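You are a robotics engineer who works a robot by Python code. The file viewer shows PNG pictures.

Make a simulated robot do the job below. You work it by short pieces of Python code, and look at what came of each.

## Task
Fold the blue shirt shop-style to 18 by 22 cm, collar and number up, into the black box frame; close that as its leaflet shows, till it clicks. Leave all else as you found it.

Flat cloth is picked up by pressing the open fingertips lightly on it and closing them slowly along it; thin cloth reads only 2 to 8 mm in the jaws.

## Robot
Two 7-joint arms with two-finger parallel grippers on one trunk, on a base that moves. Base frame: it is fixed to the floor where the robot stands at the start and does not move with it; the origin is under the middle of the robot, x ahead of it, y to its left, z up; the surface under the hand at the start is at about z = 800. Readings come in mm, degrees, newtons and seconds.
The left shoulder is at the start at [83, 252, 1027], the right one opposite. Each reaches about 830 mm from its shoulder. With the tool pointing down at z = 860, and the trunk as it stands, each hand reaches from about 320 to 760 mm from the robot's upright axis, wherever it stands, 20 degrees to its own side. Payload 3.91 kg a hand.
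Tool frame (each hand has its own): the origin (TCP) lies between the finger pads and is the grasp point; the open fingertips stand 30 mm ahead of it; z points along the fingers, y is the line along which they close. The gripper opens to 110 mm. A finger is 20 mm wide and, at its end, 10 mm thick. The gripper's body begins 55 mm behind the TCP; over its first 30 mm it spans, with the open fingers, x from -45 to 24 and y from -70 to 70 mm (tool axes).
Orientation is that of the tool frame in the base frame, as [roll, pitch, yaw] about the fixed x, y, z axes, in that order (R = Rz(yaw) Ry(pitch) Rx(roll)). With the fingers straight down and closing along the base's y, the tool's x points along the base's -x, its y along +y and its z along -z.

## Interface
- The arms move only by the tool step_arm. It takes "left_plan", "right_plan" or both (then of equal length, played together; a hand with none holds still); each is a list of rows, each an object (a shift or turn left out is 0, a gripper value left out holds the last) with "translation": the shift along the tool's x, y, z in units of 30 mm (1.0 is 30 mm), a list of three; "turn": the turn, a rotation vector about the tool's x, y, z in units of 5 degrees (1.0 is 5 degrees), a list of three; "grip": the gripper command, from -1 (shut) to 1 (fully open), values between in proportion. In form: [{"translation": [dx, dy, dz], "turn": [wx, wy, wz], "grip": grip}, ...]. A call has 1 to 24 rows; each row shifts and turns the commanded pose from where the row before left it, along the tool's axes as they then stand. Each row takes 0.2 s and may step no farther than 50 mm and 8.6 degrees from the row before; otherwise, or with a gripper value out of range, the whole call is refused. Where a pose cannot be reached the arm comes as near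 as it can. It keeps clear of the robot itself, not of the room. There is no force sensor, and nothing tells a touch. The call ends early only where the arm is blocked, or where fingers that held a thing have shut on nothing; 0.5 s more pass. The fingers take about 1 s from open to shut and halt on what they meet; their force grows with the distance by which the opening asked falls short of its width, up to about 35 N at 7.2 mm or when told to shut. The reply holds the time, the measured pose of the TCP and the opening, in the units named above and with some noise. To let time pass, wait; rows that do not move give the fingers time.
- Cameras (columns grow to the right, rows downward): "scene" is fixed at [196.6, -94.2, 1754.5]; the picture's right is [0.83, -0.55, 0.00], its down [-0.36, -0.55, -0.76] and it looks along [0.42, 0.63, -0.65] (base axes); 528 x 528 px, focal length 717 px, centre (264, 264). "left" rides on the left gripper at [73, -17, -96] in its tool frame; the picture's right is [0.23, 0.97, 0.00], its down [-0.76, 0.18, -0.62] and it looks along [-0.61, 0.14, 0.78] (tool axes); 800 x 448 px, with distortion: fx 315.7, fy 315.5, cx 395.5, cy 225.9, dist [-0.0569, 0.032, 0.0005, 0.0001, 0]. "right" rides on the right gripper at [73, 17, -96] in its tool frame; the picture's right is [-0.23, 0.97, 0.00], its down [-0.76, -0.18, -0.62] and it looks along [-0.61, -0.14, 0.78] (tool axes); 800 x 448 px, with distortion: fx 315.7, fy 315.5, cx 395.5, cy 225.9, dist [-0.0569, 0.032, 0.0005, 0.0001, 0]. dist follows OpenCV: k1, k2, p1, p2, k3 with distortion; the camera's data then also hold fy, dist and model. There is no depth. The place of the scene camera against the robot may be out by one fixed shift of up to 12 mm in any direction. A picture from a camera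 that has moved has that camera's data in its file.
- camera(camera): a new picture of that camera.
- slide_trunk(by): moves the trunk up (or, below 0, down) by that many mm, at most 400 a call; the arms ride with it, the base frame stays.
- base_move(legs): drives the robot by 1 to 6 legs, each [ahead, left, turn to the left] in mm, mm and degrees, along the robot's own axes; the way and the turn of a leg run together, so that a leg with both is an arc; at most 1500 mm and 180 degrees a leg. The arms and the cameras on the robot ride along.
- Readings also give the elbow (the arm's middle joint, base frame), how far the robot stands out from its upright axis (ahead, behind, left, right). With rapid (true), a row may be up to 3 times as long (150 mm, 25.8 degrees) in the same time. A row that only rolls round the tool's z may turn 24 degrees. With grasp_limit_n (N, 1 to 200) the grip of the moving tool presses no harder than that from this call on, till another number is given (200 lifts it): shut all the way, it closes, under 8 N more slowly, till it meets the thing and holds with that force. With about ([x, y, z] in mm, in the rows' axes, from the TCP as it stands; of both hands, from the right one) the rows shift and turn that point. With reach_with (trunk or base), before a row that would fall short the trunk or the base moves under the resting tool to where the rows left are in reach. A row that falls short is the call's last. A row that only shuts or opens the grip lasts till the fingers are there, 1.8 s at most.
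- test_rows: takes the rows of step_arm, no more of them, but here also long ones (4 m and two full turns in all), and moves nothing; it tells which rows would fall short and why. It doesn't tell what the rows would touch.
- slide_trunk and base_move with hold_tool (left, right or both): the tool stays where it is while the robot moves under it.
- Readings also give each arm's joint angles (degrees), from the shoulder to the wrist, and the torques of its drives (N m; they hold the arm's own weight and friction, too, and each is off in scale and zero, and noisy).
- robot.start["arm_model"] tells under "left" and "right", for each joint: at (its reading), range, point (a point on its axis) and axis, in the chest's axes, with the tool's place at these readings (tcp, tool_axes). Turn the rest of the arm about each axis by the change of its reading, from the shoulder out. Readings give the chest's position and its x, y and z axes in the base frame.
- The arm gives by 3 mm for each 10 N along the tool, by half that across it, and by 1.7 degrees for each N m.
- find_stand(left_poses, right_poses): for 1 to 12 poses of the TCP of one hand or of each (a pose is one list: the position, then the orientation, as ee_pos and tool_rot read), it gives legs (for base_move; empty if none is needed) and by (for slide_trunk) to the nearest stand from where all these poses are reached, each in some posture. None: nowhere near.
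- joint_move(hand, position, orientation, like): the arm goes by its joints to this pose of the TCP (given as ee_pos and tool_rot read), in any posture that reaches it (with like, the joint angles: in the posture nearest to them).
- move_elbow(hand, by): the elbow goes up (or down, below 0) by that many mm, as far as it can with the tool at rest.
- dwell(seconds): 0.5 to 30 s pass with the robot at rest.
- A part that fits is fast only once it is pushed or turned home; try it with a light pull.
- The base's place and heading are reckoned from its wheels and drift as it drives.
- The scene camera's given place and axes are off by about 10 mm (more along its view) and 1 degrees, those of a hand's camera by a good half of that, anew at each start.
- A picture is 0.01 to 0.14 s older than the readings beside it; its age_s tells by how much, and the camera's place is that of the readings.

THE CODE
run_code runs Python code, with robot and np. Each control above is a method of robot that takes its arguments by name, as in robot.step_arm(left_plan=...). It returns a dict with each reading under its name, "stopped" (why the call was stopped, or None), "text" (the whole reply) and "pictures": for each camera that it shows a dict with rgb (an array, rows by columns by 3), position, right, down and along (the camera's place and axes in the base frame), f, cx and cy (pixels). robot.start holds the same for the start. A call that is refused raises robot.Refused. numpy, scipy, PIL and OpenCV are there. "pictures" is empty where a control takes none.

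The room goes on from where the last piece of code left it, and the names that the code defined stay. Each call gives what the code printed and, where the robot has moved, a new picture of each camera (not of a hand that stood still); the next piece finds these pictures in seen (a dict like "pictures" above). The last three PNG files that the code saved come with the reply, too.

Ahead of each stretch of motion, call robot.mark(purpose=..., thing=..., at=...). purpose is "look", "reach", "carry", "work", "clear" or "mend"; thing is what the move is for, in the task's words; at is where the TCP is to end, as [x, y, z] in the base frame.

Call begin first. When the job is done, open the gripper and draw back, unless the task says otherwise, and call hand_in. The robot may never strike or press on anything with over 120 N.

Request:
begin()

```text
The code runs in /workdir/runs/start0.
clock: 0.0
left_ee_pos: [529.5, 251.0, 1007.0]
left_tool_rot: [-179.6, 0.2, 179.7]
left_opening: 109.9
left_joint angles: [152.7, 44.7, -100.6, 94.9, 110.9, -97.5, 49.5]
left_joint torques: [15.97, -2.75, 8.78, -1.89, 0.0, -0.04, 0.05]
left_elbow: [311.8, 465.0, 1144.0]
right_ee_pos: [427.1, 59.7, 1029.2]
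right_tool_rot: [179.7, 0.0, -179.6]
right_opening: 109.9
right_joint angles: [148.5, 3.5, -84.1, 88.1, -65.9, 97.3, -93.0]
right_joint torques: [16.61, 1.54, 7.84, -4.07, -0.03, -0.33, 0.11]
right_elbow: [385.9, -242.9, 1166.2]
trunk travel left (down, up): [-287.0, 227.0]
robot x, y, heading: [-2.8, -1.6, -0.1]
stands out: [580.0, 320.0, 540.0, 320.0]
chest position: [66.3, -0.1, 1038.0]
chest axes: [[0.8263, 0.0, -0.5632], [0.0, 1.0, 0.0], [0.5632, 0.0, 0.8263]]
at 0 s; pictures: scene, right, left
```

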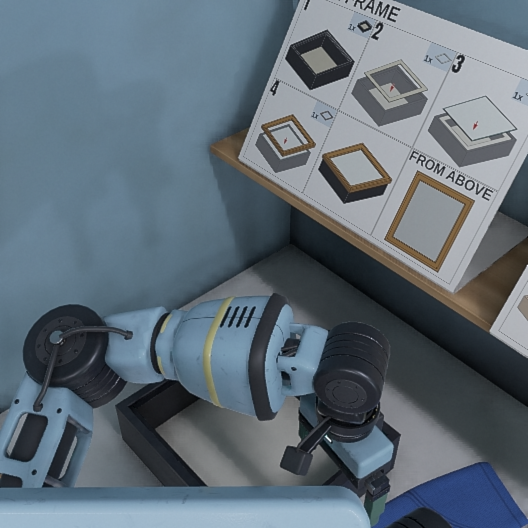

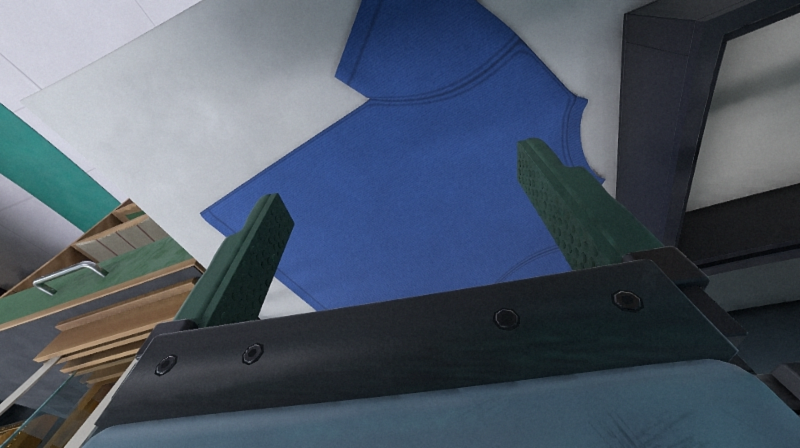

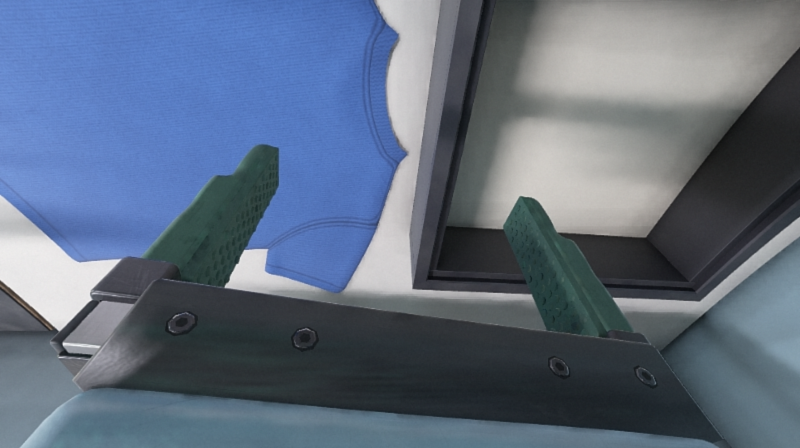

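```python
import os, json
from PIL import Image
print(os.getcwd())
s=robot.start
for k,v in s.items():
    if k not in('pictures',): print(k, ':', v)
for c,p in s['pictures'].items():
    print(c,{k:v for k,v in p.items() if k!='rgb'})
    Image.fromarray(p['rgb']).save(f'start_{c}.png')
im=Image.fromarray(s['pictures']['scene']['rgb']).crop((230,0,528,300)).resize((1192,1200),Image.LANCZOS); im.save('leaf.png')
print([m for m in dir(robot) if not m.startswith('_')])
```

```text
/workdir/runs/start0
stopped : None
text : clock: 0.0
left_ee_pos: [529.5, 251.0, 1007.0]
left_tool_rot: [-179.6, 0.2, 179.7]
left_opening: 109.9
left_joint angles: [152.7, 44.7, -100.6, 94.9, 110.9, -97.5, 49.5]
left_joint torques: [15.97, -2.75, 8.78, -1.89, 0.0, -0.04, 0.05]
left_elbow: [311.8, 465.0, 1144.0]
right_ee_pos: [427.1, 59.7, 1029.2]
right_tool_rot: [179.7, 0.0, -179.6]
right_opening: 109.9
right_joint angles: [148.5, 3.5, -84.1, 88.1, -65.9, 97.3, -93.0]
right_joint torques: [16.61, 1.54, 7.84, -4.07, -0.03, -0.33, 0.11]
right_elbow: [385.9, -242.9, 1166.2]
trunk travel left (down, up): [-287.0, 227.0]
robot x, y, heading: [-2.8, -1.6, -0.1]
stands out: [580.0, 320.0, 540.0, 320.0]
chest position: [66.3, -0.1, 1038.0]
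chest axes: [[0.8263, 0.0, -0.5632], [0.0, 1.0, 0.0], [0.5632, 0.0, 0.8263]]
clock : 0.0
left_ee_pos : [529.5, 251.0, 1007.0]
left_tool_rot : [-179.6, 0.2, 179.7]
left_opening : 109.9
left_joint angles : [152.7, 44.7, -100.6, 94.9, 110.9, -97.5, 49.5]
left_joint torques : [15.97, -2.75, 8.78, -1.89, 0.0, -0.04, 0.05]
left_elbow : [311.8, 465.0, 1144.0]
right_ee_pos : [427.1, 59.7, 1029.2]
right_tool_rot : [179.7, 0.0, -179.6]
right_opening : 109.9
right_joint angles : [148.5, 3.5, -84.1, 88.1, -65.9, 97.3, -93.0]
right_joint torques : [16.61, 1.54, 7.84, -4.07, -0.03, -0.33, 0.11]
right_elbow : [385.9, -242.9, 1166.2]
trunk travel left (down, up) : [-287.0, 227.0]
robot x, y, heading : [-2.8, -1.6, -0.1]
stands out : [580.0, 320.0, 540.0, 320.0]
chest position : [66.3, -0.1, 1038.0]
chest axes : [[0.8263, 0.0, -0.5632], [0.0, 1.0, 0.0], [0.5632, 0.0, 0.8263]]
arm_model : {'left': {'at': [152.7, 44.73, -100.62, 94.86, 110.88, -97.49, 49.46], 'range': [[-66.0, 170.0], [-23.0, 147.0], [-147.0, 147.0], [2.0, 144.0], [-164.0, 164.0], [-115.0, 115.0], [-172.0, 172.0]], 'point': [[20.0, 182.0, 0.0], [20.0, 252.0, 0.0], [52.5, 322.3, 63.0], [142.9, 465.3, 226.0], [198.3, 410.3, 292.9], [292.6, 252.5, 392.1], [323.7, 252.1, 346.7]], 'axis': [[0.0, -1.0, 0.0], [-0.8886, 0.0, 0.4587], [-0.3259, -0.7037, -0.6313], [0.8139, 0.1309, -0.5661], [-0.4517, 0.7554, -0.4747], [-0.6315, -0.6466, -0.4279], [-0.5659, 0.0071, 0.8244]], 'slides': [False, False, False, False, False, False, False], 'tcp': [400.1, 251.1, 235.4], 'tool_axes': [[-0.8244, 0.0045, -0.5659], [0.0077, 1.0, -0.0033], [0.5659, -0.0071, -0.8244]]}, 'right': {'at': [148.45, 3.54, -84.07, 88.12, -65.94, 97.29, -92.96], 'range': [[-66.0, 170.0], [-23.0, 147.0], [-147.0, 147.0], [2.0, 144.0], [-164.0, 164.0], [-115.0, 115.0], [-172.0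, 172.0]], 'point': [[20.0, -182.0, 0.0], [20.0, -252.0, 0.0], [72.1, -258.2, 84.9], [192.1, -242.8, 286.3], [204.0, -148.3, 324.9], [195.9, 58.6, 352.9], [226.9, 58.9, 307.5]], 'axis': [[0.0, -1.0, 0.0], [0.8522, 0.0, -0.5232], [0.5222, -0.0618, 0.8506], [-0.851, -0.1032, 0.515], [-0.0388, 0.9902, 0.1342], [-0.8252, 0.044, -0.5631], [0.5638, 0.006, -0.8259]], 'slides': [False, False, False, False, False, False, False], 'tcp': [303.0, 59.7, 196.0], 'tool_axes': [[-0.8258, -0.0076, -0.5639], [-0.0097, 1.0, 0.0006], [0.5638, 0.006, -0.8259]]}}
scene {'position': array([ 196.6,  -94.2, 1754.5]), 'right': array([ 0.835 , -0.5503,  0.    ]), 'down': array([-0.3601, -0.5463, -0.7562]), 'along': array([ 0.4161,  0.6314, -0.6543]), 'f': 716.7, 'cx': 264.0, 'cy': 264.0, 'age_s': 0.082}
right {'position': array([ 354.2,   74.8, 1124.2]), 'right': array([0.2185, 0.9758, 0.0069]), 'down': array([ 0.7632, -0.1754,  0.622 ]), 'along': array([ 0.6081, -0.1307, -0.783 ]), 'f': 315.7, 'cx': 395.5, 'cy': 225.9, 'fy': 315.5, 'dist': array([-0.0569,  0.032 ,  0.0005,  0.0001,  0.    ]), 'model': 'radial', 'age_s': 0.028}
left {'position': array([ 456.8,  234.9, 1102.5]), 'right': array([-0.2238,  0.9746, -0.0065]), 'down': array([0.7607, 0.1789, 0.624 ]), 'along': array([ 0.6094,  0.1348, -0.7813]), 'f': 315.7, 'cx': 395.5, 'cy': 225.9, 'fy': 315.5, 'dist': array([-0.0569,  0.032 ,  0.0005,  0.0001,  0.    ]), 'model': 'radial', 'age_s': 0.027}
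['Refused', 'start']
at 0 s; pictures: start_right.png, start_left.png, leaf.png
```

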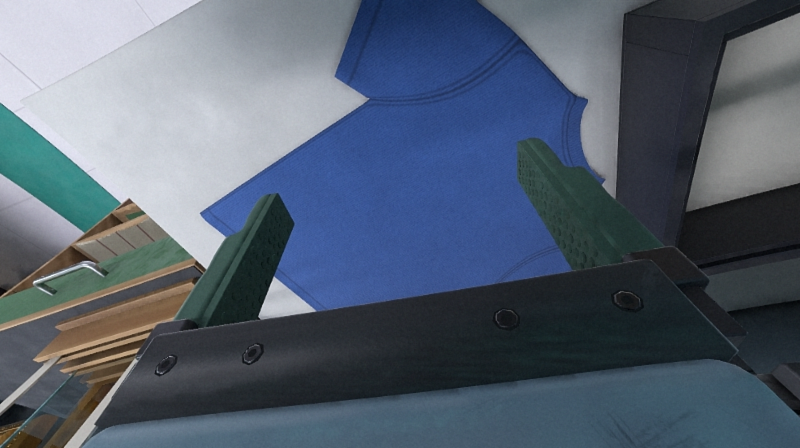

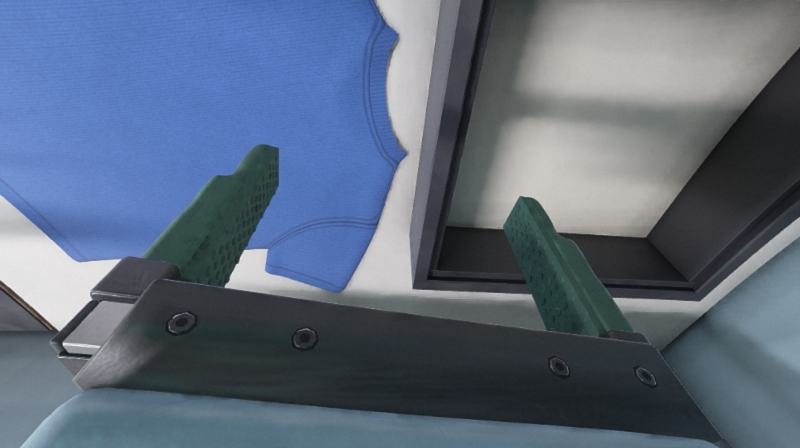

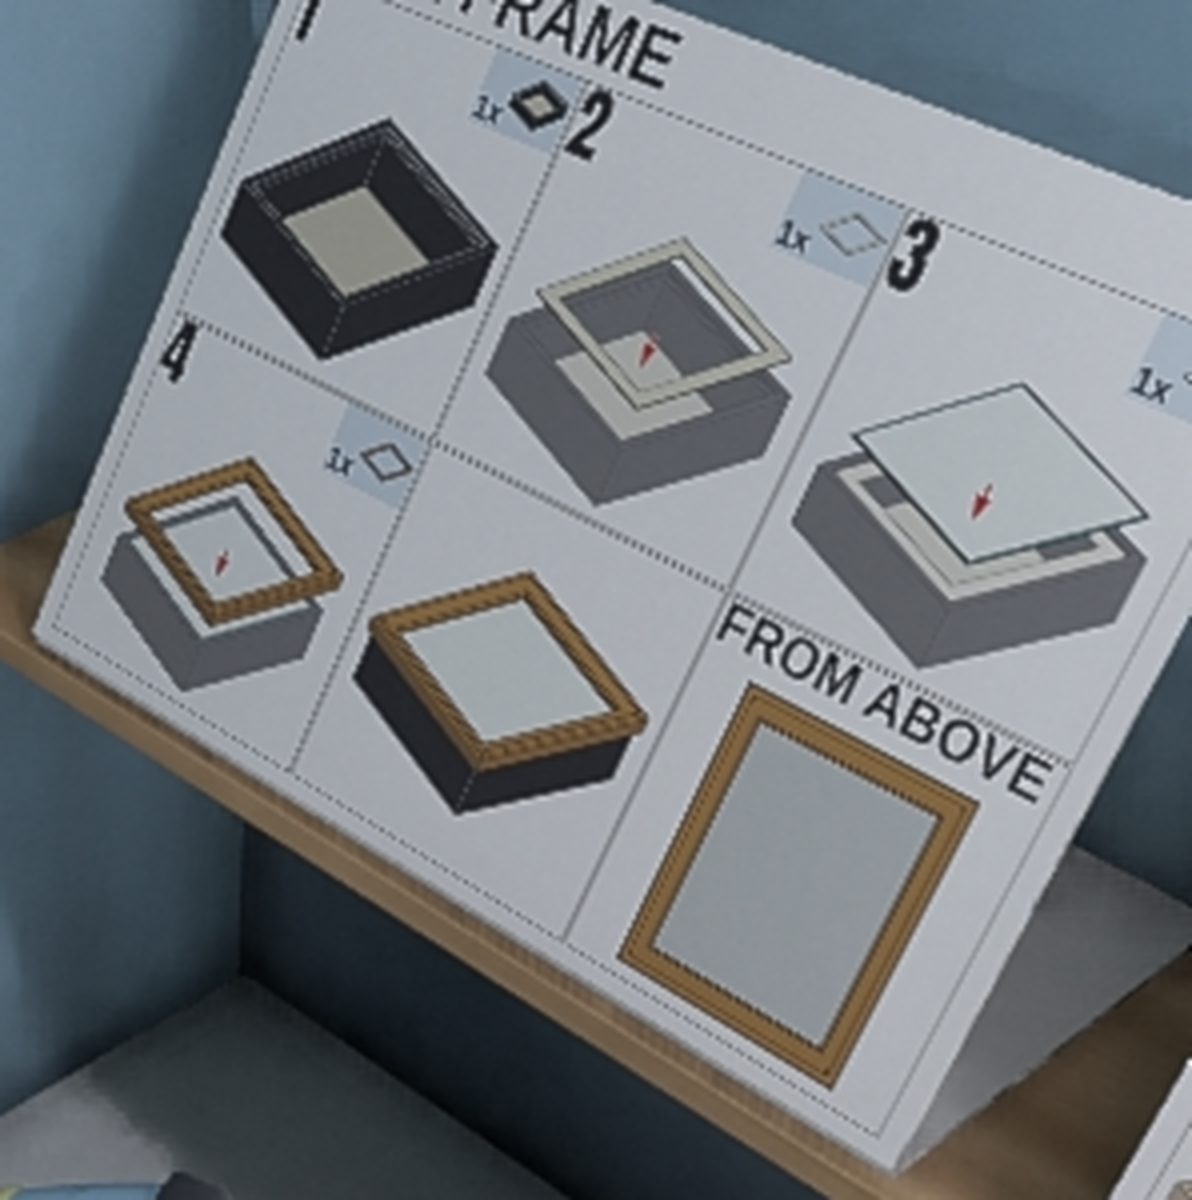

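```python
import cv2
from PIL import Image, ImageDraw
from scipy.spatial.transform import Rotation as Rot
def proj(p, P):
    P=np.asarray(P,float); d=P-np.asarray(p['position'])
    z=d@np.asarray(p['along']); x=d@np.asarray(p['right'])/z; y=d@np.asarray(p['down'])/z
    r2=x*x+y*y
    if 'dist' in p and p['dist'] is not None:
        k1,k2,p1,p2,k3=p['dist']
        k=1+k1*r2+k2*r2**2+k3*r2**3
        x,y=x*k+2*p1*x*y+p2*(r2+2*x*x), y*k+p1*(r2+2*y*y)+2*p2*x*y
    u=p['f']*x+p['cx']; v=p.get('fy',p['f'])*y+p['cy']
    u=np.where(z>1,u,-1e4); v=np.where(z>1,v,-1e4)
    return np.stack([u,v],-1)
def ray(p,uv):
    uv=np.asarray(uv,float).reshape(-1,1,2)
    K=np.array([[p['f'],0,p['cx']],[0,p.get('fy',p['f']),p['cy']],[0,0,1]])
    dist=np.asarray(p.get('dist',np.zeros(5)),float)
    n=cv2.undistortPointsIter(uv,K,dist,None,None,(3,50,1e-9)).reshape(-1,2)
    d=n[:,:1]*np.asarray(p['right'])+n[:,1:]*np.asarray(p['down'])+np.asarray(p['along'])
    return d/np.linalg.norm(d,axis=1,keepdims=True)
def onz(p,uv,z):
    d=ray(p,uv); o=np.asarray(p['position'])
    t=(z-o[2])/d[:,2]
    return o+d*t[:,None]
def tri(obs):
    A=np.zeros((3,3));b=np.zeros(3)
    for p,uv in obs:
        d=ray(p,uv)[0];o=np.asarray(p['position']);M=np.eye(3)-np.outer(d,d);A+=M;b+=M@o
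    X=np.linalg.solve(A,b)
    return X,[float(np.linalg.norm(proj(p,X)-uv)) for p,uv in obs]
def ortho(p,z,xr=(200,900),yr=(-500,600),s=1.0,grid=50,name=None,gain=1.0):
    xs=np.arange(xr[1],xr[0],-1/s); ys=np.arange(yr[1],yr[0],-1/s)
    X,Y=np.meshgrid(xs,ys,indexing='ij')
    uv=proj(p,np.stack([X,Y,np.full_like(X,z)],-1)).astype(np.float32)
    im=cv2.remap(p['rgb'],uv[...,0],uv[...,1],cv2.INTER_CUBIC)
    if gain!=1: im=np.clip(255*(im/255.)**(1/gain),0,255).astype(np.uint8)
    I=Image.fromarray(im); D=ImageDraw.Draw(I,'RGBA')
    if grid:
        for x in range(int(np.ceil(xr[0]/grid))*grid,int(xr[1])+1,grid):
            r=(xr[1]-x)*s; D.line([(0,r),(I.width,r)],fill=(255,255,0,70)); D.text((2,r),str(x),fill=(255,0,0,255))
        for y in range(int(np.ceil(yr[0]/grid))*grid,int(yr[1])+1,grid):
            c=(yr[1]-y)*s; D.line([(c,0),(c,I.height)],fill=(255,255,0,70)); D.text((c+2,2),str(y),fill=(255,0,0,255))
    if name: I.save(name)
    return I
P0=robot.start['pictures']
for c in P0: ortho(P0[c],800,xr=(150,1000),yr=(-600,700),name=f'o_{c}.png')
```

```text
at 0 s; pictures: o_scene.png, o_right.png, o_left.png
```

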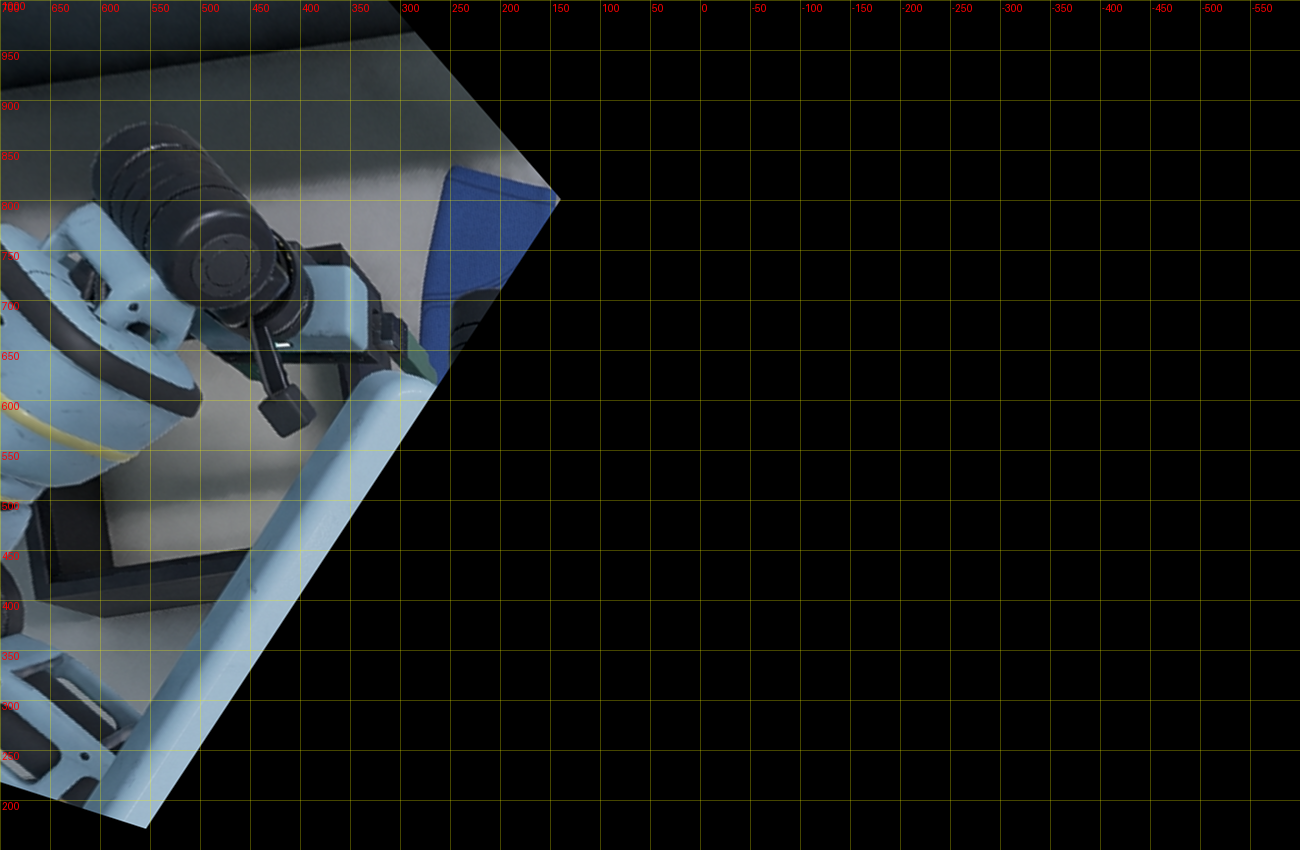

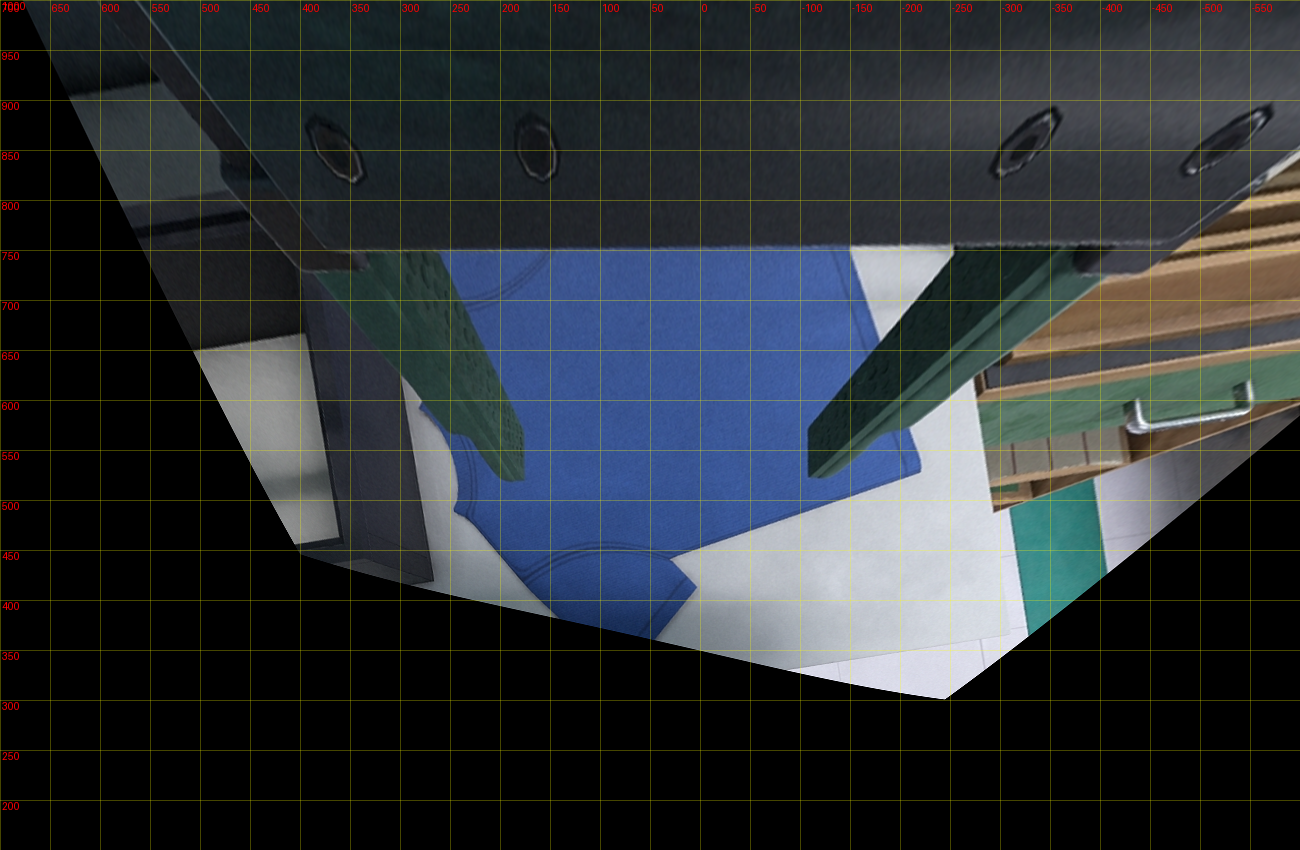

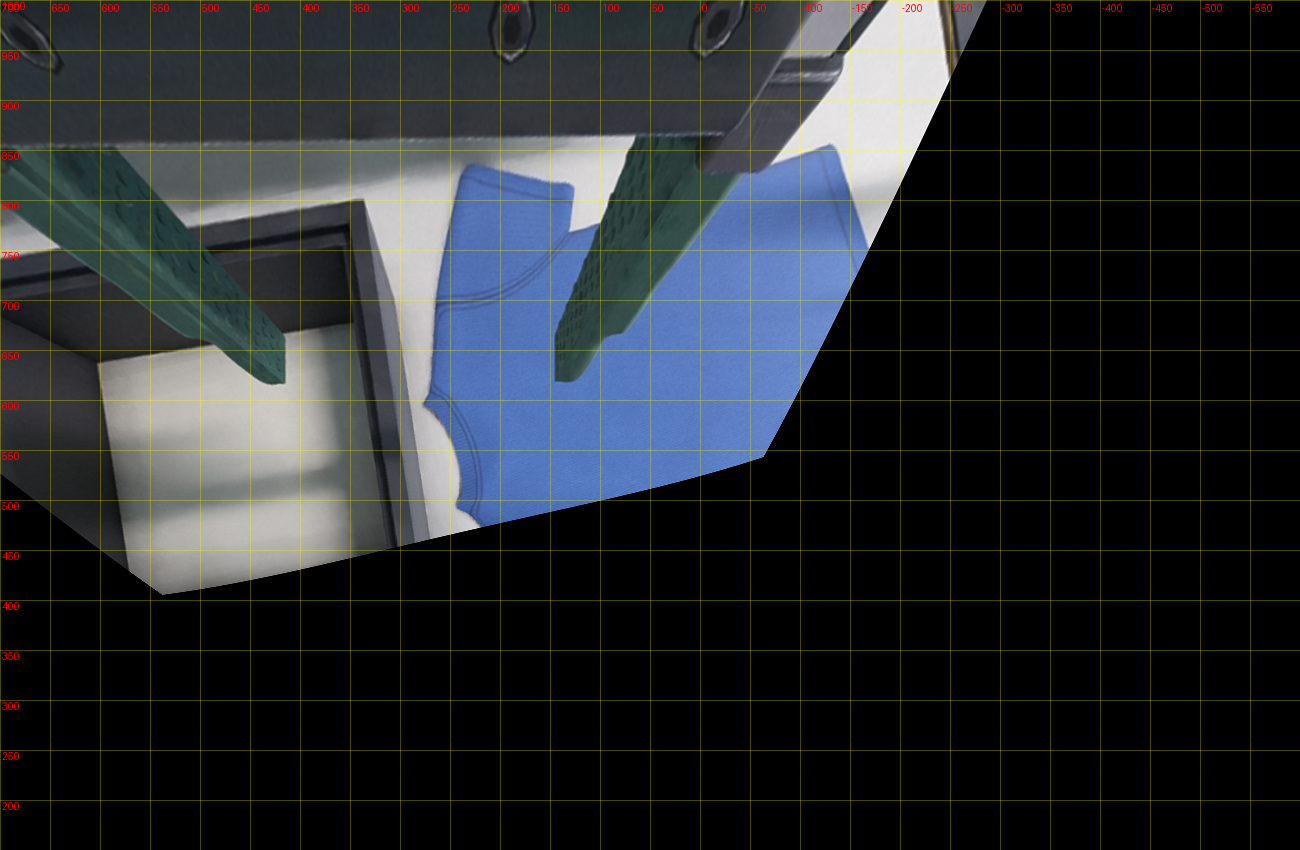

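```python
def up(p,box=None,k=2,name='z.png',rot=True,gain=1.0):
    a=p['rgb']
    if gain!=1: a=np.clip(255*(a/255.)**(1/gain),0,255).astype(np.uint8)
    I=Image.fromarray(a)
    if box: I=I.crop(box)
    I=I.resize((int(I.width*k),int(I.height*k)),Image.LANCZOS)
    if rot: I=I.rotate(180)
    I.save(name); return I
up(P0['right'],(0,100,300,448),4,'a.png',gain=1.3)
up(P0['scene'],(400,200,528,400),6,'b.png',rot=False)
up(P0['left'],(0,200,200,448),4,'c.png',gain=1.3)
```

```text
at 0 s; pictures: a.png, b.png, c.png
```

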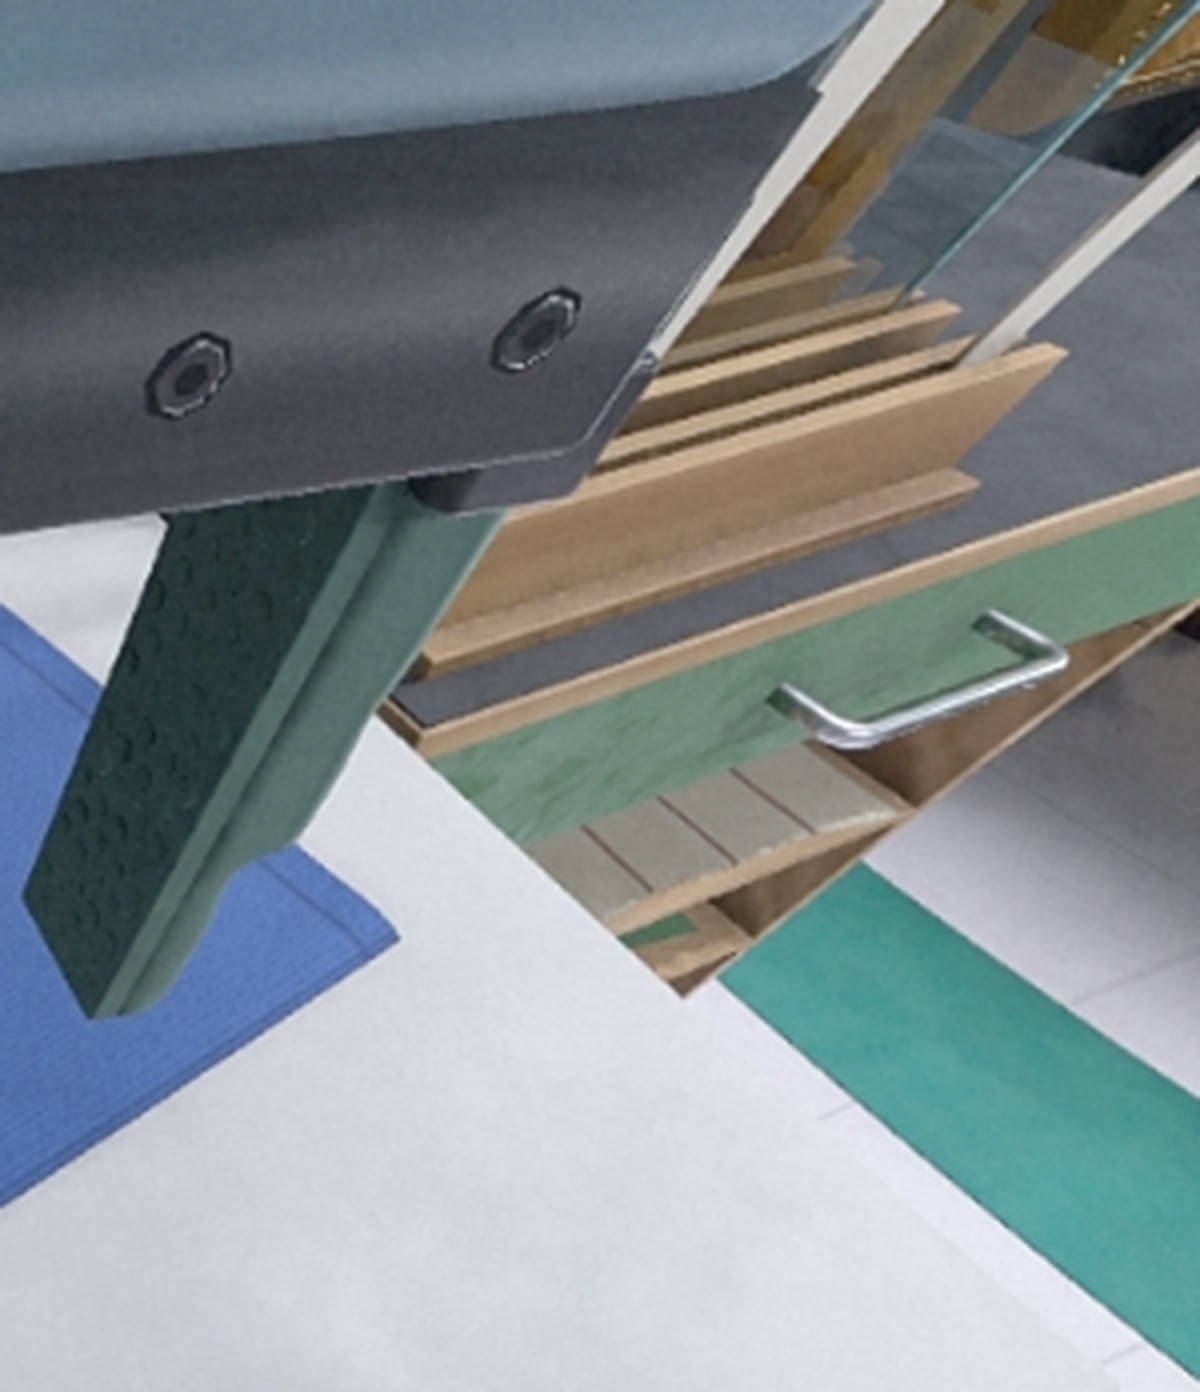

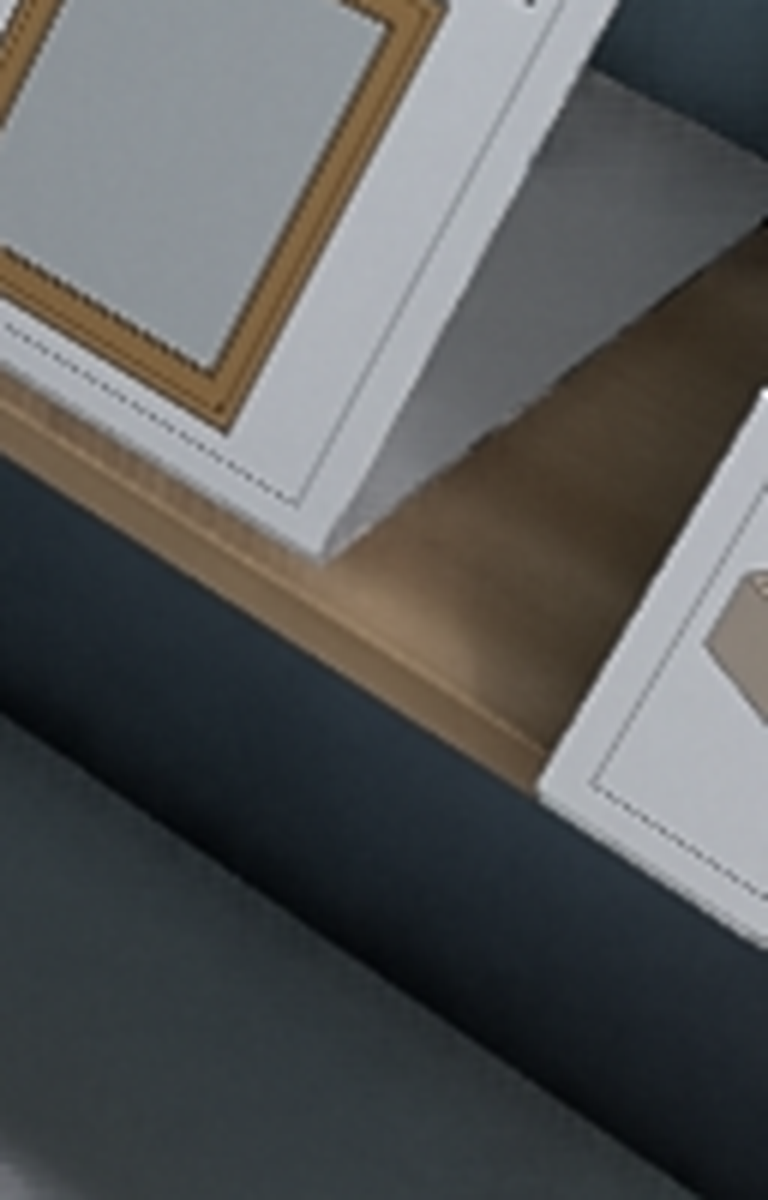

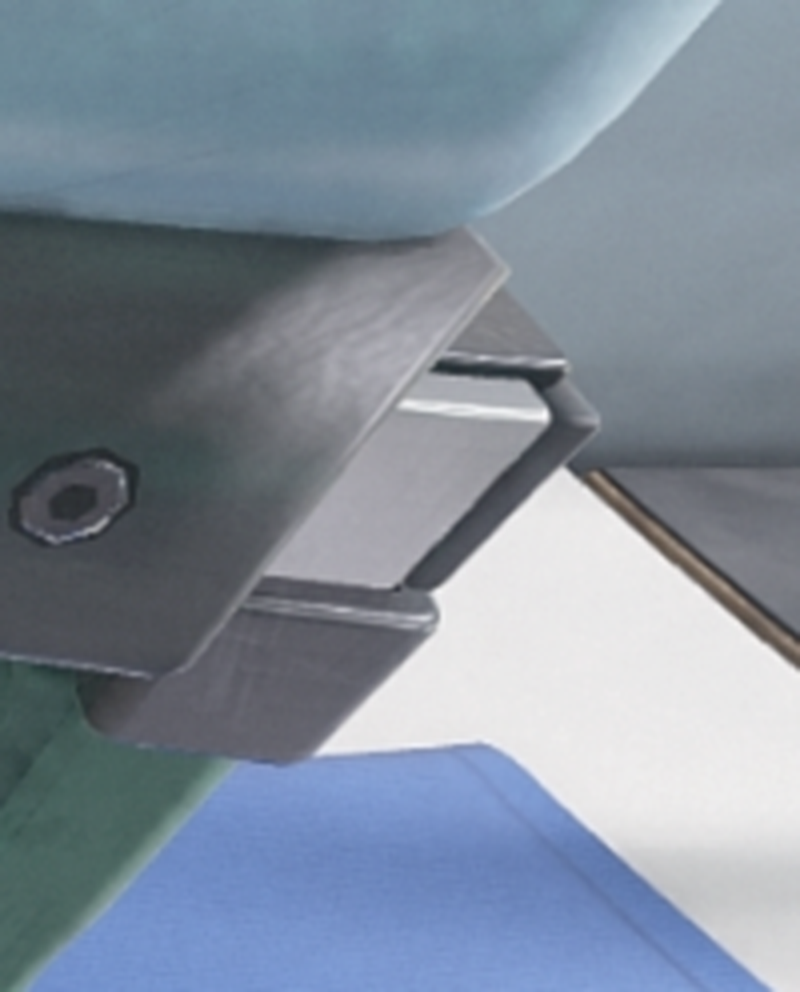

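```python
np.set_printoptions(precision=1,suppress=True,linewidth=160)
S=P0['scene'];L=P0['left'];R_=P0['right']
print('wall corner',onz(S,[(291,243),(200,296),(5,410),(400,318),(527,408)],800))
print('left cam wall',onz(L,[(662,349),(700,315),(798,232)],800))
up(L,(380,0,800,330),3,'a.png',rot=False,gain=1.5)
up(R_,(560,0,800,330),4,'b.png',rot=False,gain=1.6)
up(S,(80,300,440,528),4,'c.png',rot=False,gain=1.6)
```

```text
wall corner [[888.3 852.  800. ]
 [648.1 816.  800. ]
 [245.  754.8 800. ]
 [931.2 557.7 800. ]
 [966.3 284.3 800. ]]
left cam wall [[861.8 825.6 800. ]
 [759.5 807.2 800. ]
 [587.6 774.9 800. ]]
at 0 s; pictures: a.png, b.png, c.png
```

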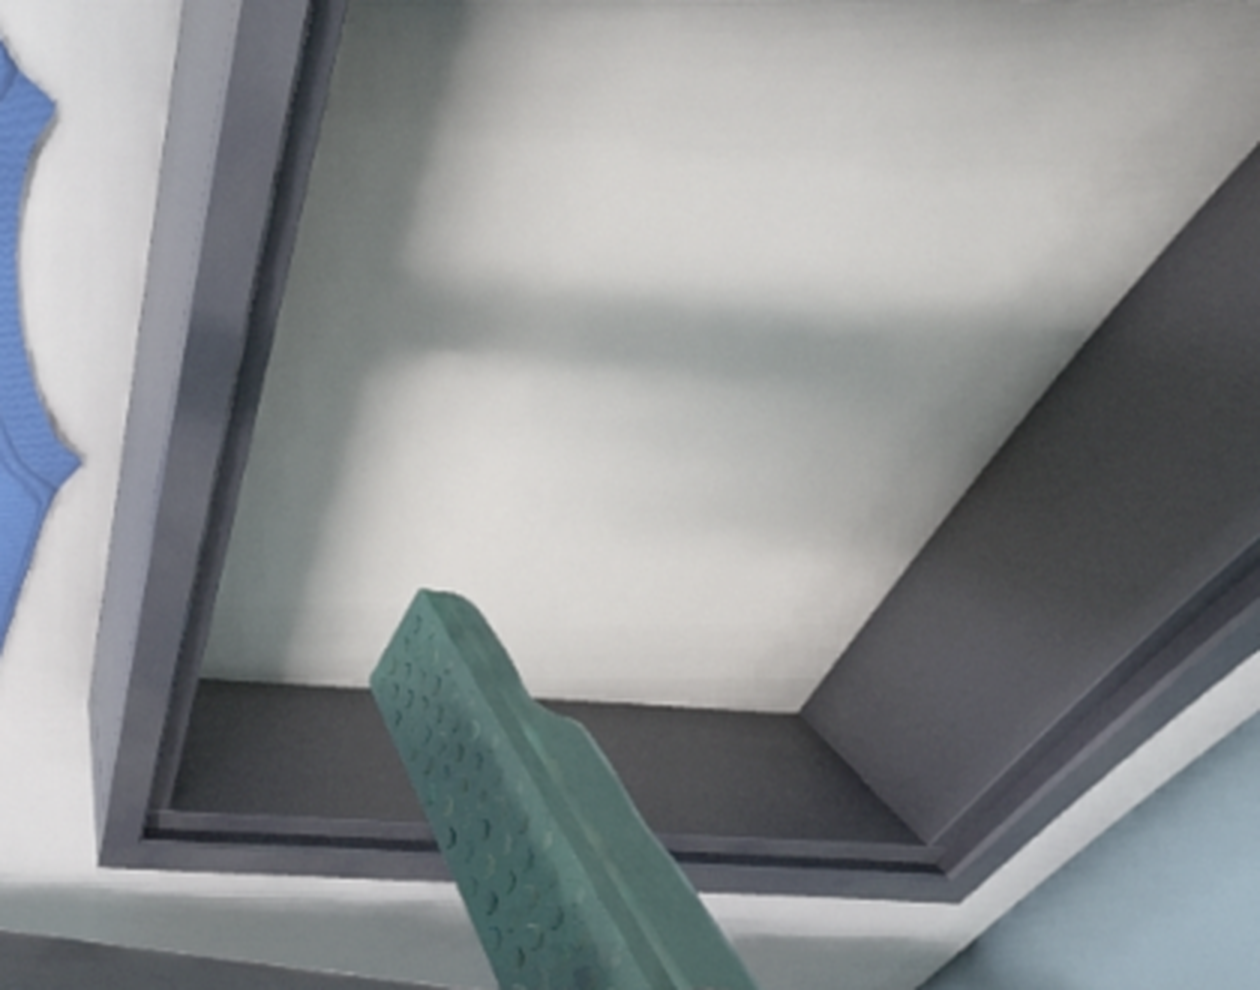

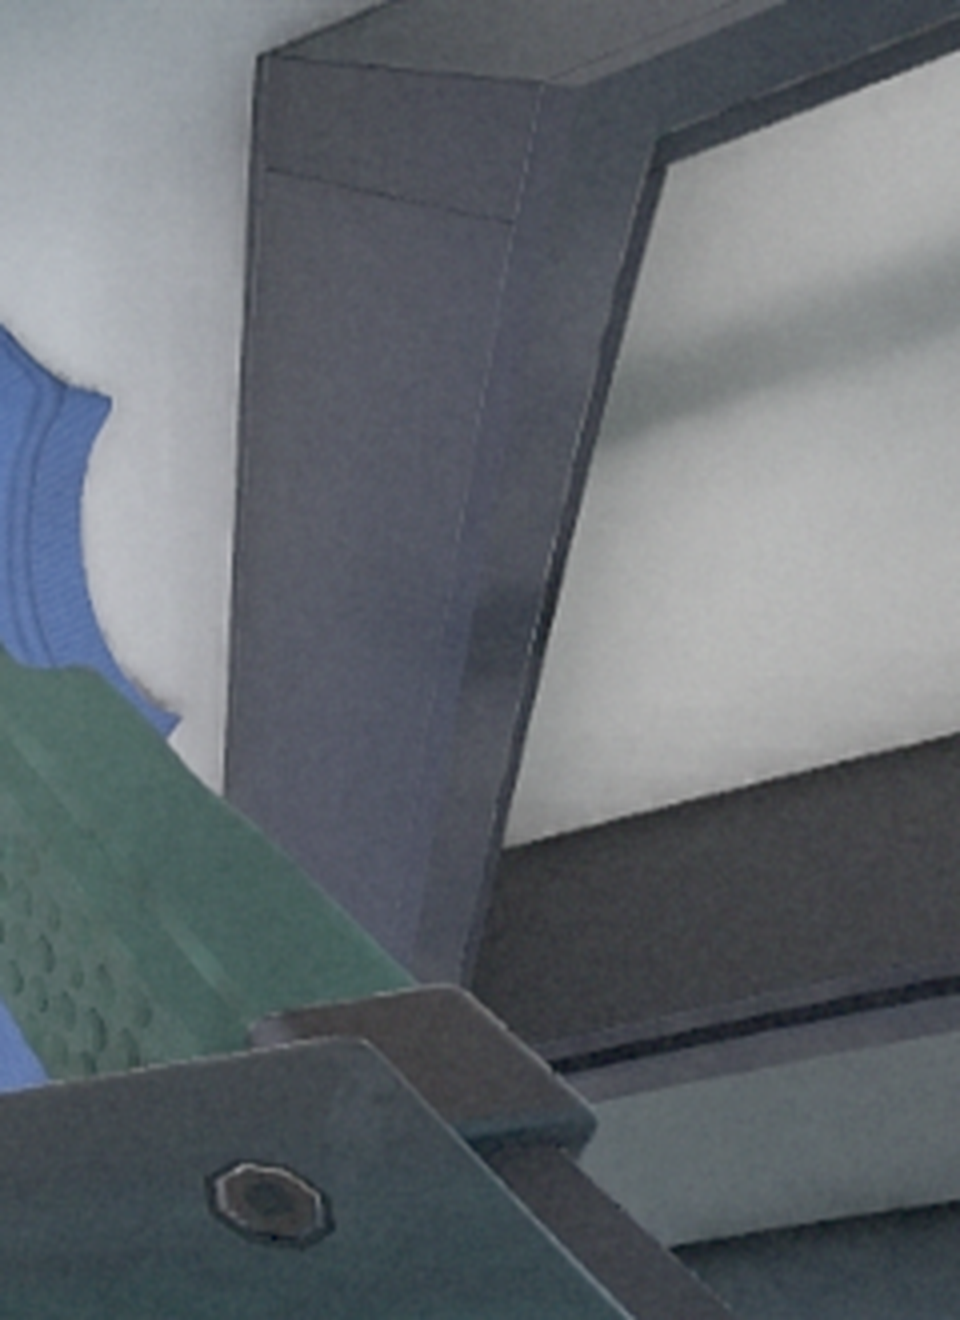

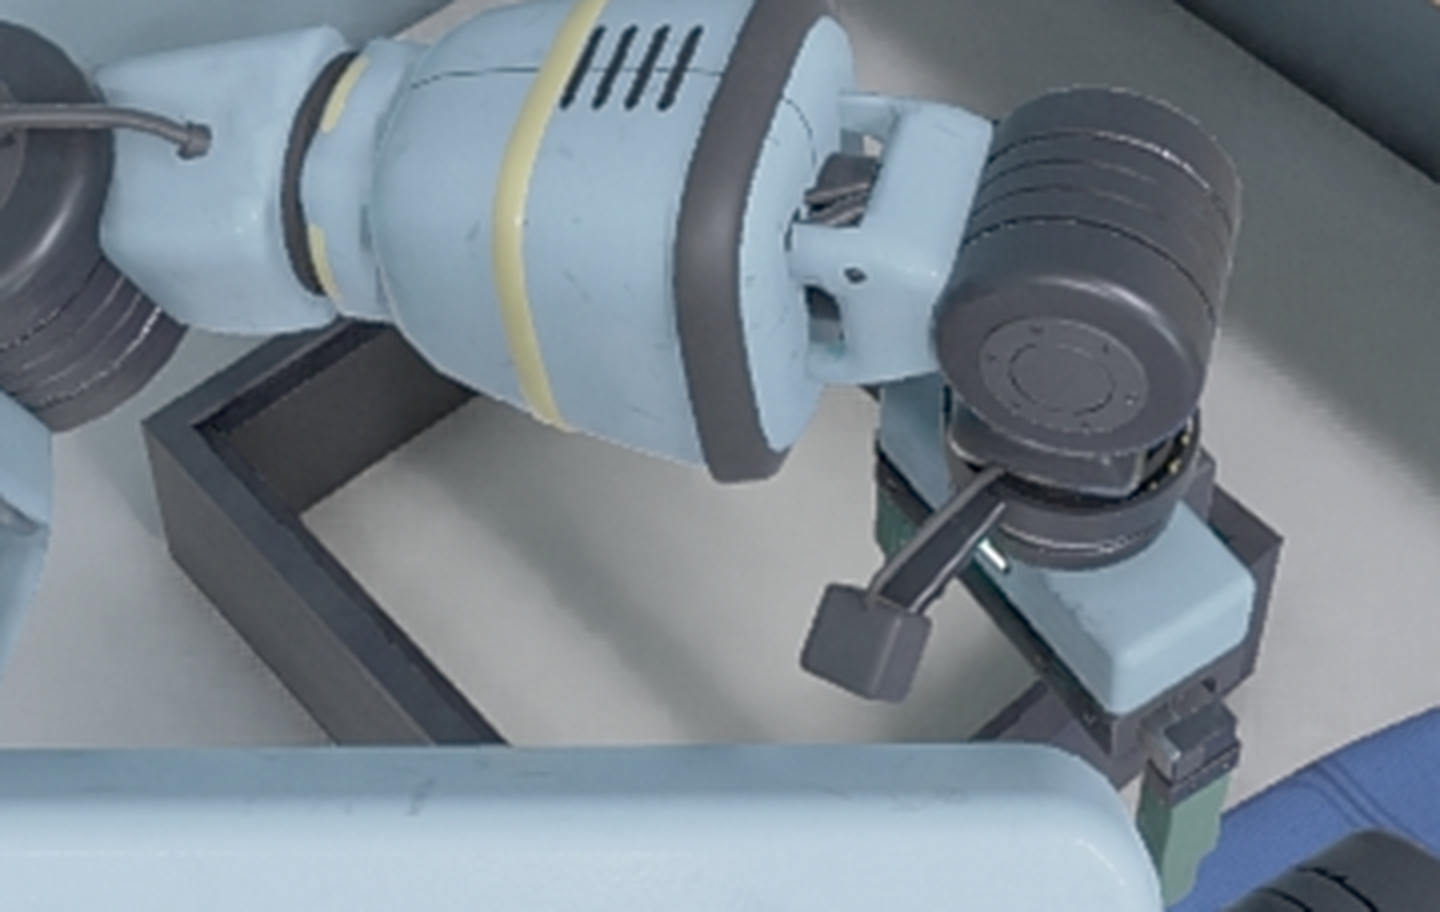

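```python
def height_over(p,uv,xy):
    d=ray(p,uv)[0];o=np.asarray(p['position']);t=((np.asarray(xy)-o[:2])@d[:2])/(d[:2]@d[:2]);return o+t*d
b=onz(L,(410,235),800)[0];print('far right bottom',b,height_over(L,(413.3,288.3),b[:2]))
b=onz(R_,(625,13.8),800)[0];print('near right bottom',b,height_over(R_,(704.5,22.5),b[:2]))
b=onz(S,(122.5,438.3),800)[0];print('near left bottom',b,height_over(S,(116.3,406.3),b[:2]))
print('tri far right top',tri([(L,(413.3,288.3)),(S,(400.5,435))]))
for z in (875,880,885): print(z,onz(L,[(413.3,288.3),(700.7,300.7)],z),onz(R_,(704.5,22.5),z),onz(S,[(116.3,406.3),(400.5,435)],z))
print('table z by shirt pts',tri([(L,(399,35)),(R_,(588,99.5))]),tri([(L,(407.5,154)),(R_,(605,179))]),tri([(L,(341,293)),(S,(488,462))]))
# shelf corner on left wall
n=np.array([-(852-754.8),888.3-245,0]);n/=np.linalg.norm(n);p0=np.array([888.3,852,800])
for uv in [(211,147),(248,128)]:
    d=ray(S,uv)[0];o=S['position'];print('shelf',o+d*((p0-o)@n)/(d@n))
```

```text
far right bottom [702.8 308.1 800. ] [702.6 309.  886.2]
near right bottom [419.8 267.6 800. ] [419.7 267.6 885.2]
near left bottom [383.  597.2 800. ] [384.  597.  880.8]
tri far right top (array([701.1, 311.7, 890.3]), [4.03032815883309, 2.9397115311105746])
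875 [[715.2 312.8 875. ]
 [661.3 643.6 875. ]] [[422.5 275.9 875. ]] [[385.2 601.5 875. ]
 [712.1 323.3 875. ]]
880 [[709.6 311.1 880. ]
 [656.8 634.7 880. ]] [[421.1 271.8 880. ]] [[384.1 597.6 880. ]
 [709.1 320.9 880. ]]
885 [[703.9 309.4 885. ]
 [652.3 625.7 885. ]] [[419.8 267.8 885. ]] [[383.1 593.6 885. ]
 [706.2 318.6 885. ]]
table z by shirt pts (array([490.6, 245.1, 802. ]), [2.7608054394747934, 2.3997399118204346]) (array([592. , 278.4, 803.9]), [2.7228518090580014, 2.427394749704138]) (array([824.2, 239.3, 812.4]), [2.5079232213362372, 2.419539307975412])
shelf [ 694.2  822.7 1115.2]
shelf [ 775.7  835.  1119.4]
at 0 s; pictures: none, as the robot has not moved
```

```python
import time
from scipy.spatial.transform import Slerp
def RM(rpy): return Rot.from_euler('xyz',rpy,degrees=True).as_matrix()
def RPY(R): return Rot.from_matrix(R).as_euler('xyz',degrees=True)
def Rz(a): return Rot.from_euler('z',a,degrees=True).as_matrix()
def Rax(ax,a): ax=np.asarray(ax,float); return Rot.from_rotvec(ax/np.linalg.norm(ax)*np.radians(a)).as_matrix()
def down(yang):  # fingers down, tool y at this heading
    y=np.array([np.cos(np.radians(yang)),np.sin(np.radians(yang)),0]);z=np.array([0,0,-1.]);return np.stack([np.cross(y,z),y,z],1)
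def G(mm): return float(np.clip(mm/55.-1,-1,1))
last=dict(robot.start); cmd={}
def sync(h=None,keepgrip=True):
    for k in ([h] if h else ['left','right']):
        g=cmd[k][2] if (k in cmd and keepgrip) else last[k+'_opening']
        cmd[k]=(np.array(last[k+'_ee_pos'],float),RM(last[k+'_tool_rot']),g)
sync(); cmd={k:(v[0],v[1],110.) for k,v in cmd.items()}
def to_rows(start,poses):
    p,R,g=start;rows=[]
    for q,Q,gg in poses:
        rows.append({'translation':[float(x) for x in R.T@(np.asarray(q)-p)/30],'turn':[float(x) for x in np.degrees(Rot.from_matrix(R.T@Q).as_rotvec())/5],'grip':G(gg)})
        p,R=np.asarray(q,float),Q
    return rows
def spline(keys,n,ease=True,smooth=0.0):
    # keys: list of (p,R,g) incl. start; n rows, evenly spaced by effort, corners rounded
    Ps=np.array([k[0] for k in keys],float);Rs=Rot.from_matrix([k[1] for k in keys]);gs=np.array([k[2] for k in keys],float)
    d=[max(np.linalg.norm(Ps[i+1]-Ps[i])/50,np.degrees((Rs[i].inv()*Rs[i+1]).magnitude())/8.6,1e-3) for i in range(len(keys)-1)]
    s=np.r_[0,np.cumsum(d)];s/=s[-1]
    if ease:
        v=np.minimum(1,np.minimum(np.arange(1,n+1)/2.5,np.arange(n,0,-1)/3.));t=np.cumsum(v)/v.sum()
    else: t=np.arange(1,n+1)/n
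    t=np.clip(t,0,1);sl=Slerp(s,Rs)
    P=np.stack([np.interp(t,s,Ps[:,i]) for i in range(3)],1)
    if smooth and n>3:
        Q=np.vstack([Ps[0],P]);Q2=Q.copy();Q2[1:-1]=(1-smooth)*Q[1:-1]+smooth*(Q[:-2]+Q[2:])/2;P=Q2[1:]
    return [(P[i],sl(t[i]).as_matrix(),float(np.interp(t[i],s,gs))) for i in range(n)]
def need(keys,v=40,w=7.5):
    e=sum(max(np.linalg.norm(np.asarray(keys[i+1][0])-keys[i][0])/v,np.degrees(Rot.from_matrix(keys[i][1].T@keys[i+1][1]).magnitude())/w) for i in range(len(keys)-1))
    return int(np.ceil(e+1.9))
def show(r=None):
    r=r or last
    for h in ('left','right'):
        print(h,r[h+'_ee_pos'],r[h+'_tool_rot'],'open',r[h+'_opening'],'err',np.array(r[h+'_ee_pos'])-cmd[h][0],'elbow',r[h+'_elbow'])
        print('    q',r[h+'_joint angles'],'tau',r[h+'_joint torques'])
    print('t',r['clock'],'stopped',r['stopped'],'base',r['robot x, y, heading'],'chest',r['chest position'],r['chest axes'][0],r['trunk travel left (down, up)'])
def play(left=None,right=None,test=False,**kw):
    global last
    n=max(len(left or []),len(right or []));T={}
    for h,tr in (('left',left),('right',right)):
        if tr: T[h]=list(tr)+[tr[-1]]*(n-len(tr))
    st=dict(cmd)
    if test:
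        if n>24:
            idx=np.unique(np.linspace(0,n-1,24).round().astype(int));T={h:[T[h][i] for i in idx] for h in T}
        r=robot.test_rows(**{h+'_plan':to_rows(st[h],T[h]) for h in T});print(r['text']);return r
    k=int(np.ceil(n/24));m=int(np.ceil(n/k))
    for i in range(0,n,m):
        r=robot.step_arm(**{h+'_plan':to_rows(cmd[h],T[h][i:i+m]) for h in T},**kw);last=r
        for h in T: cmd[h]=T[h][i:i+m][-1]
        if r['stopped']:
            print('STOPPED',r['stopped']);sync();break
    return r
def go(left=None,right=None,v=40,w=7.5,n=None,test=False,smooth=0.5,**kw):
    K={h:[cmd[h]]+[(np.array(k[0],float),k[1],k[2]) for k in ks] for h,ks in (('left',left),('right',right)) if ks}
    n=n or max(need(K[h],v,w) for h in K)
    return play(**{h:spline(K[h],n,smooth=smooth) for h in K},test=test,**kw)
AM=robot.start['arm_model']
def fk(h,q,chest=None):
    m=AM[h];T=np.eye(4);pts=[];axs=[]
    cp,ca=chest or (last['chest position'],last['chest axes'])
    C=np.eye(4);C[:3,:3]=np.array(ca).T;C[:3,3]=cp;T=C
    for i in range(7):
        p=np.array(m['point'][i]);a=np.array(m['axis'][i]);pts.append(T[:3,:3]@p+T[:3,3]);axs.append(T[:3,:3]@a)
        Rr=Rax(a,q[i]-m['at'][i]);A=np.eye(4);A[:3,:3]=Rr;A[:3,3]=p-Rr@p;T=T@A
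    return T[:3,:3]@np.array(m['tcp'])+T[:3,3],T[:3,:3]@np.array(m['tool_axes']).T,np.array(pts),np.array(axs)
def jac(h,r=None):
    r=r or last
    p,R,pts,axs=fk(h,r[h+'_joint angles'],(r['chest position'],r['chest axes']))
    return np.vstack([np.cross(axs,p-pts).T/1000,axs.T])
for h in cmd: print(fk(h,last[h+'_joint angles'])[0],fk(h,last[h+'_joint angles'])[2])
def pose6(p,R): return [float(x) for x in list(p)+list(RPY(R))]
for lp,rp in [((815,180,830),(835,-118,830)),((390,45,830),(545,-200,830))]:
    print(robot.find_stand(left_poses=[pose6(lp,down(18.7))],right_poses=[pose6(rp,down(198.7))])['text'])
go(left=[((815,180,830),down(18.7),45)],right=[((835,-118,830),down(198.7),45)],test=True)
go(left=[((390,45,830),down(18.7),45)],right=[((545,-200,830),down(198.7),45)],test=True)
```

```text
[ 529.3  250.6 1007.2] [[  82.8  181.9 1026.7]
 [  82.8  251.9 1026.7]
 [ 145.2  322.2 1060.5]
 [ 311.8  465.1 1144.3]
 [ 395.1  410.  1168.4]
 [ 528.7  252.  1197.2]
 [ 528.8  251.6 1142.2]]
[ 426.9   59.7 1029.4] [[  82.8 -182.1 1026.7]
 [  82.8 -252.1 1026.7]
 [ 173.7 -258.2 1067.6]
 [ 386.2 -242.7 1166.6]
 [ 417.7 -148.1 1191.8]
 [ 426.7   58.8 1219.4]
 [ 426.8   59.  1164.4]]
legs: [[225.0, 0.0, 0.0]]
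by: 0.0
legs: []
by: 100.0
left hand would fall short: row 12, 13, 14, 15, 16, 17 (row 12: the arm is stretched; short by 22.0 mm and 4.0 degrees; no clear posture reaches the last pose from here; it does with the base 200.0 mm ahead and 0.0 to the left; with reach_with the robot looks for a place from which the rows are in reach)
right hand would fall short: row 8, 9, 10, 11, 12, 13, 14, 15, 16, 17 (row 8: joint 7 at its end (1 is at the shoulder); short by 15.0 mm and 3.0 degrees; no clear posture reaches the last pose from here; it does with the base 200.0 mm ahead and 0.0 to the left; with reach_with the robot looks for a place from which the rows are in reach)
right hand would fall short: row 11, 12, 13, 14, 15, 16, 17 (row 11: joint 7 at its end (1 is at the shoulder); short by 20.0 mm and 6.0 degrees; another posture of the arm reaches the last pose; with reach_with the robot looks for a place from which the rows are in reach)
at 0 s; pictures: scene
```

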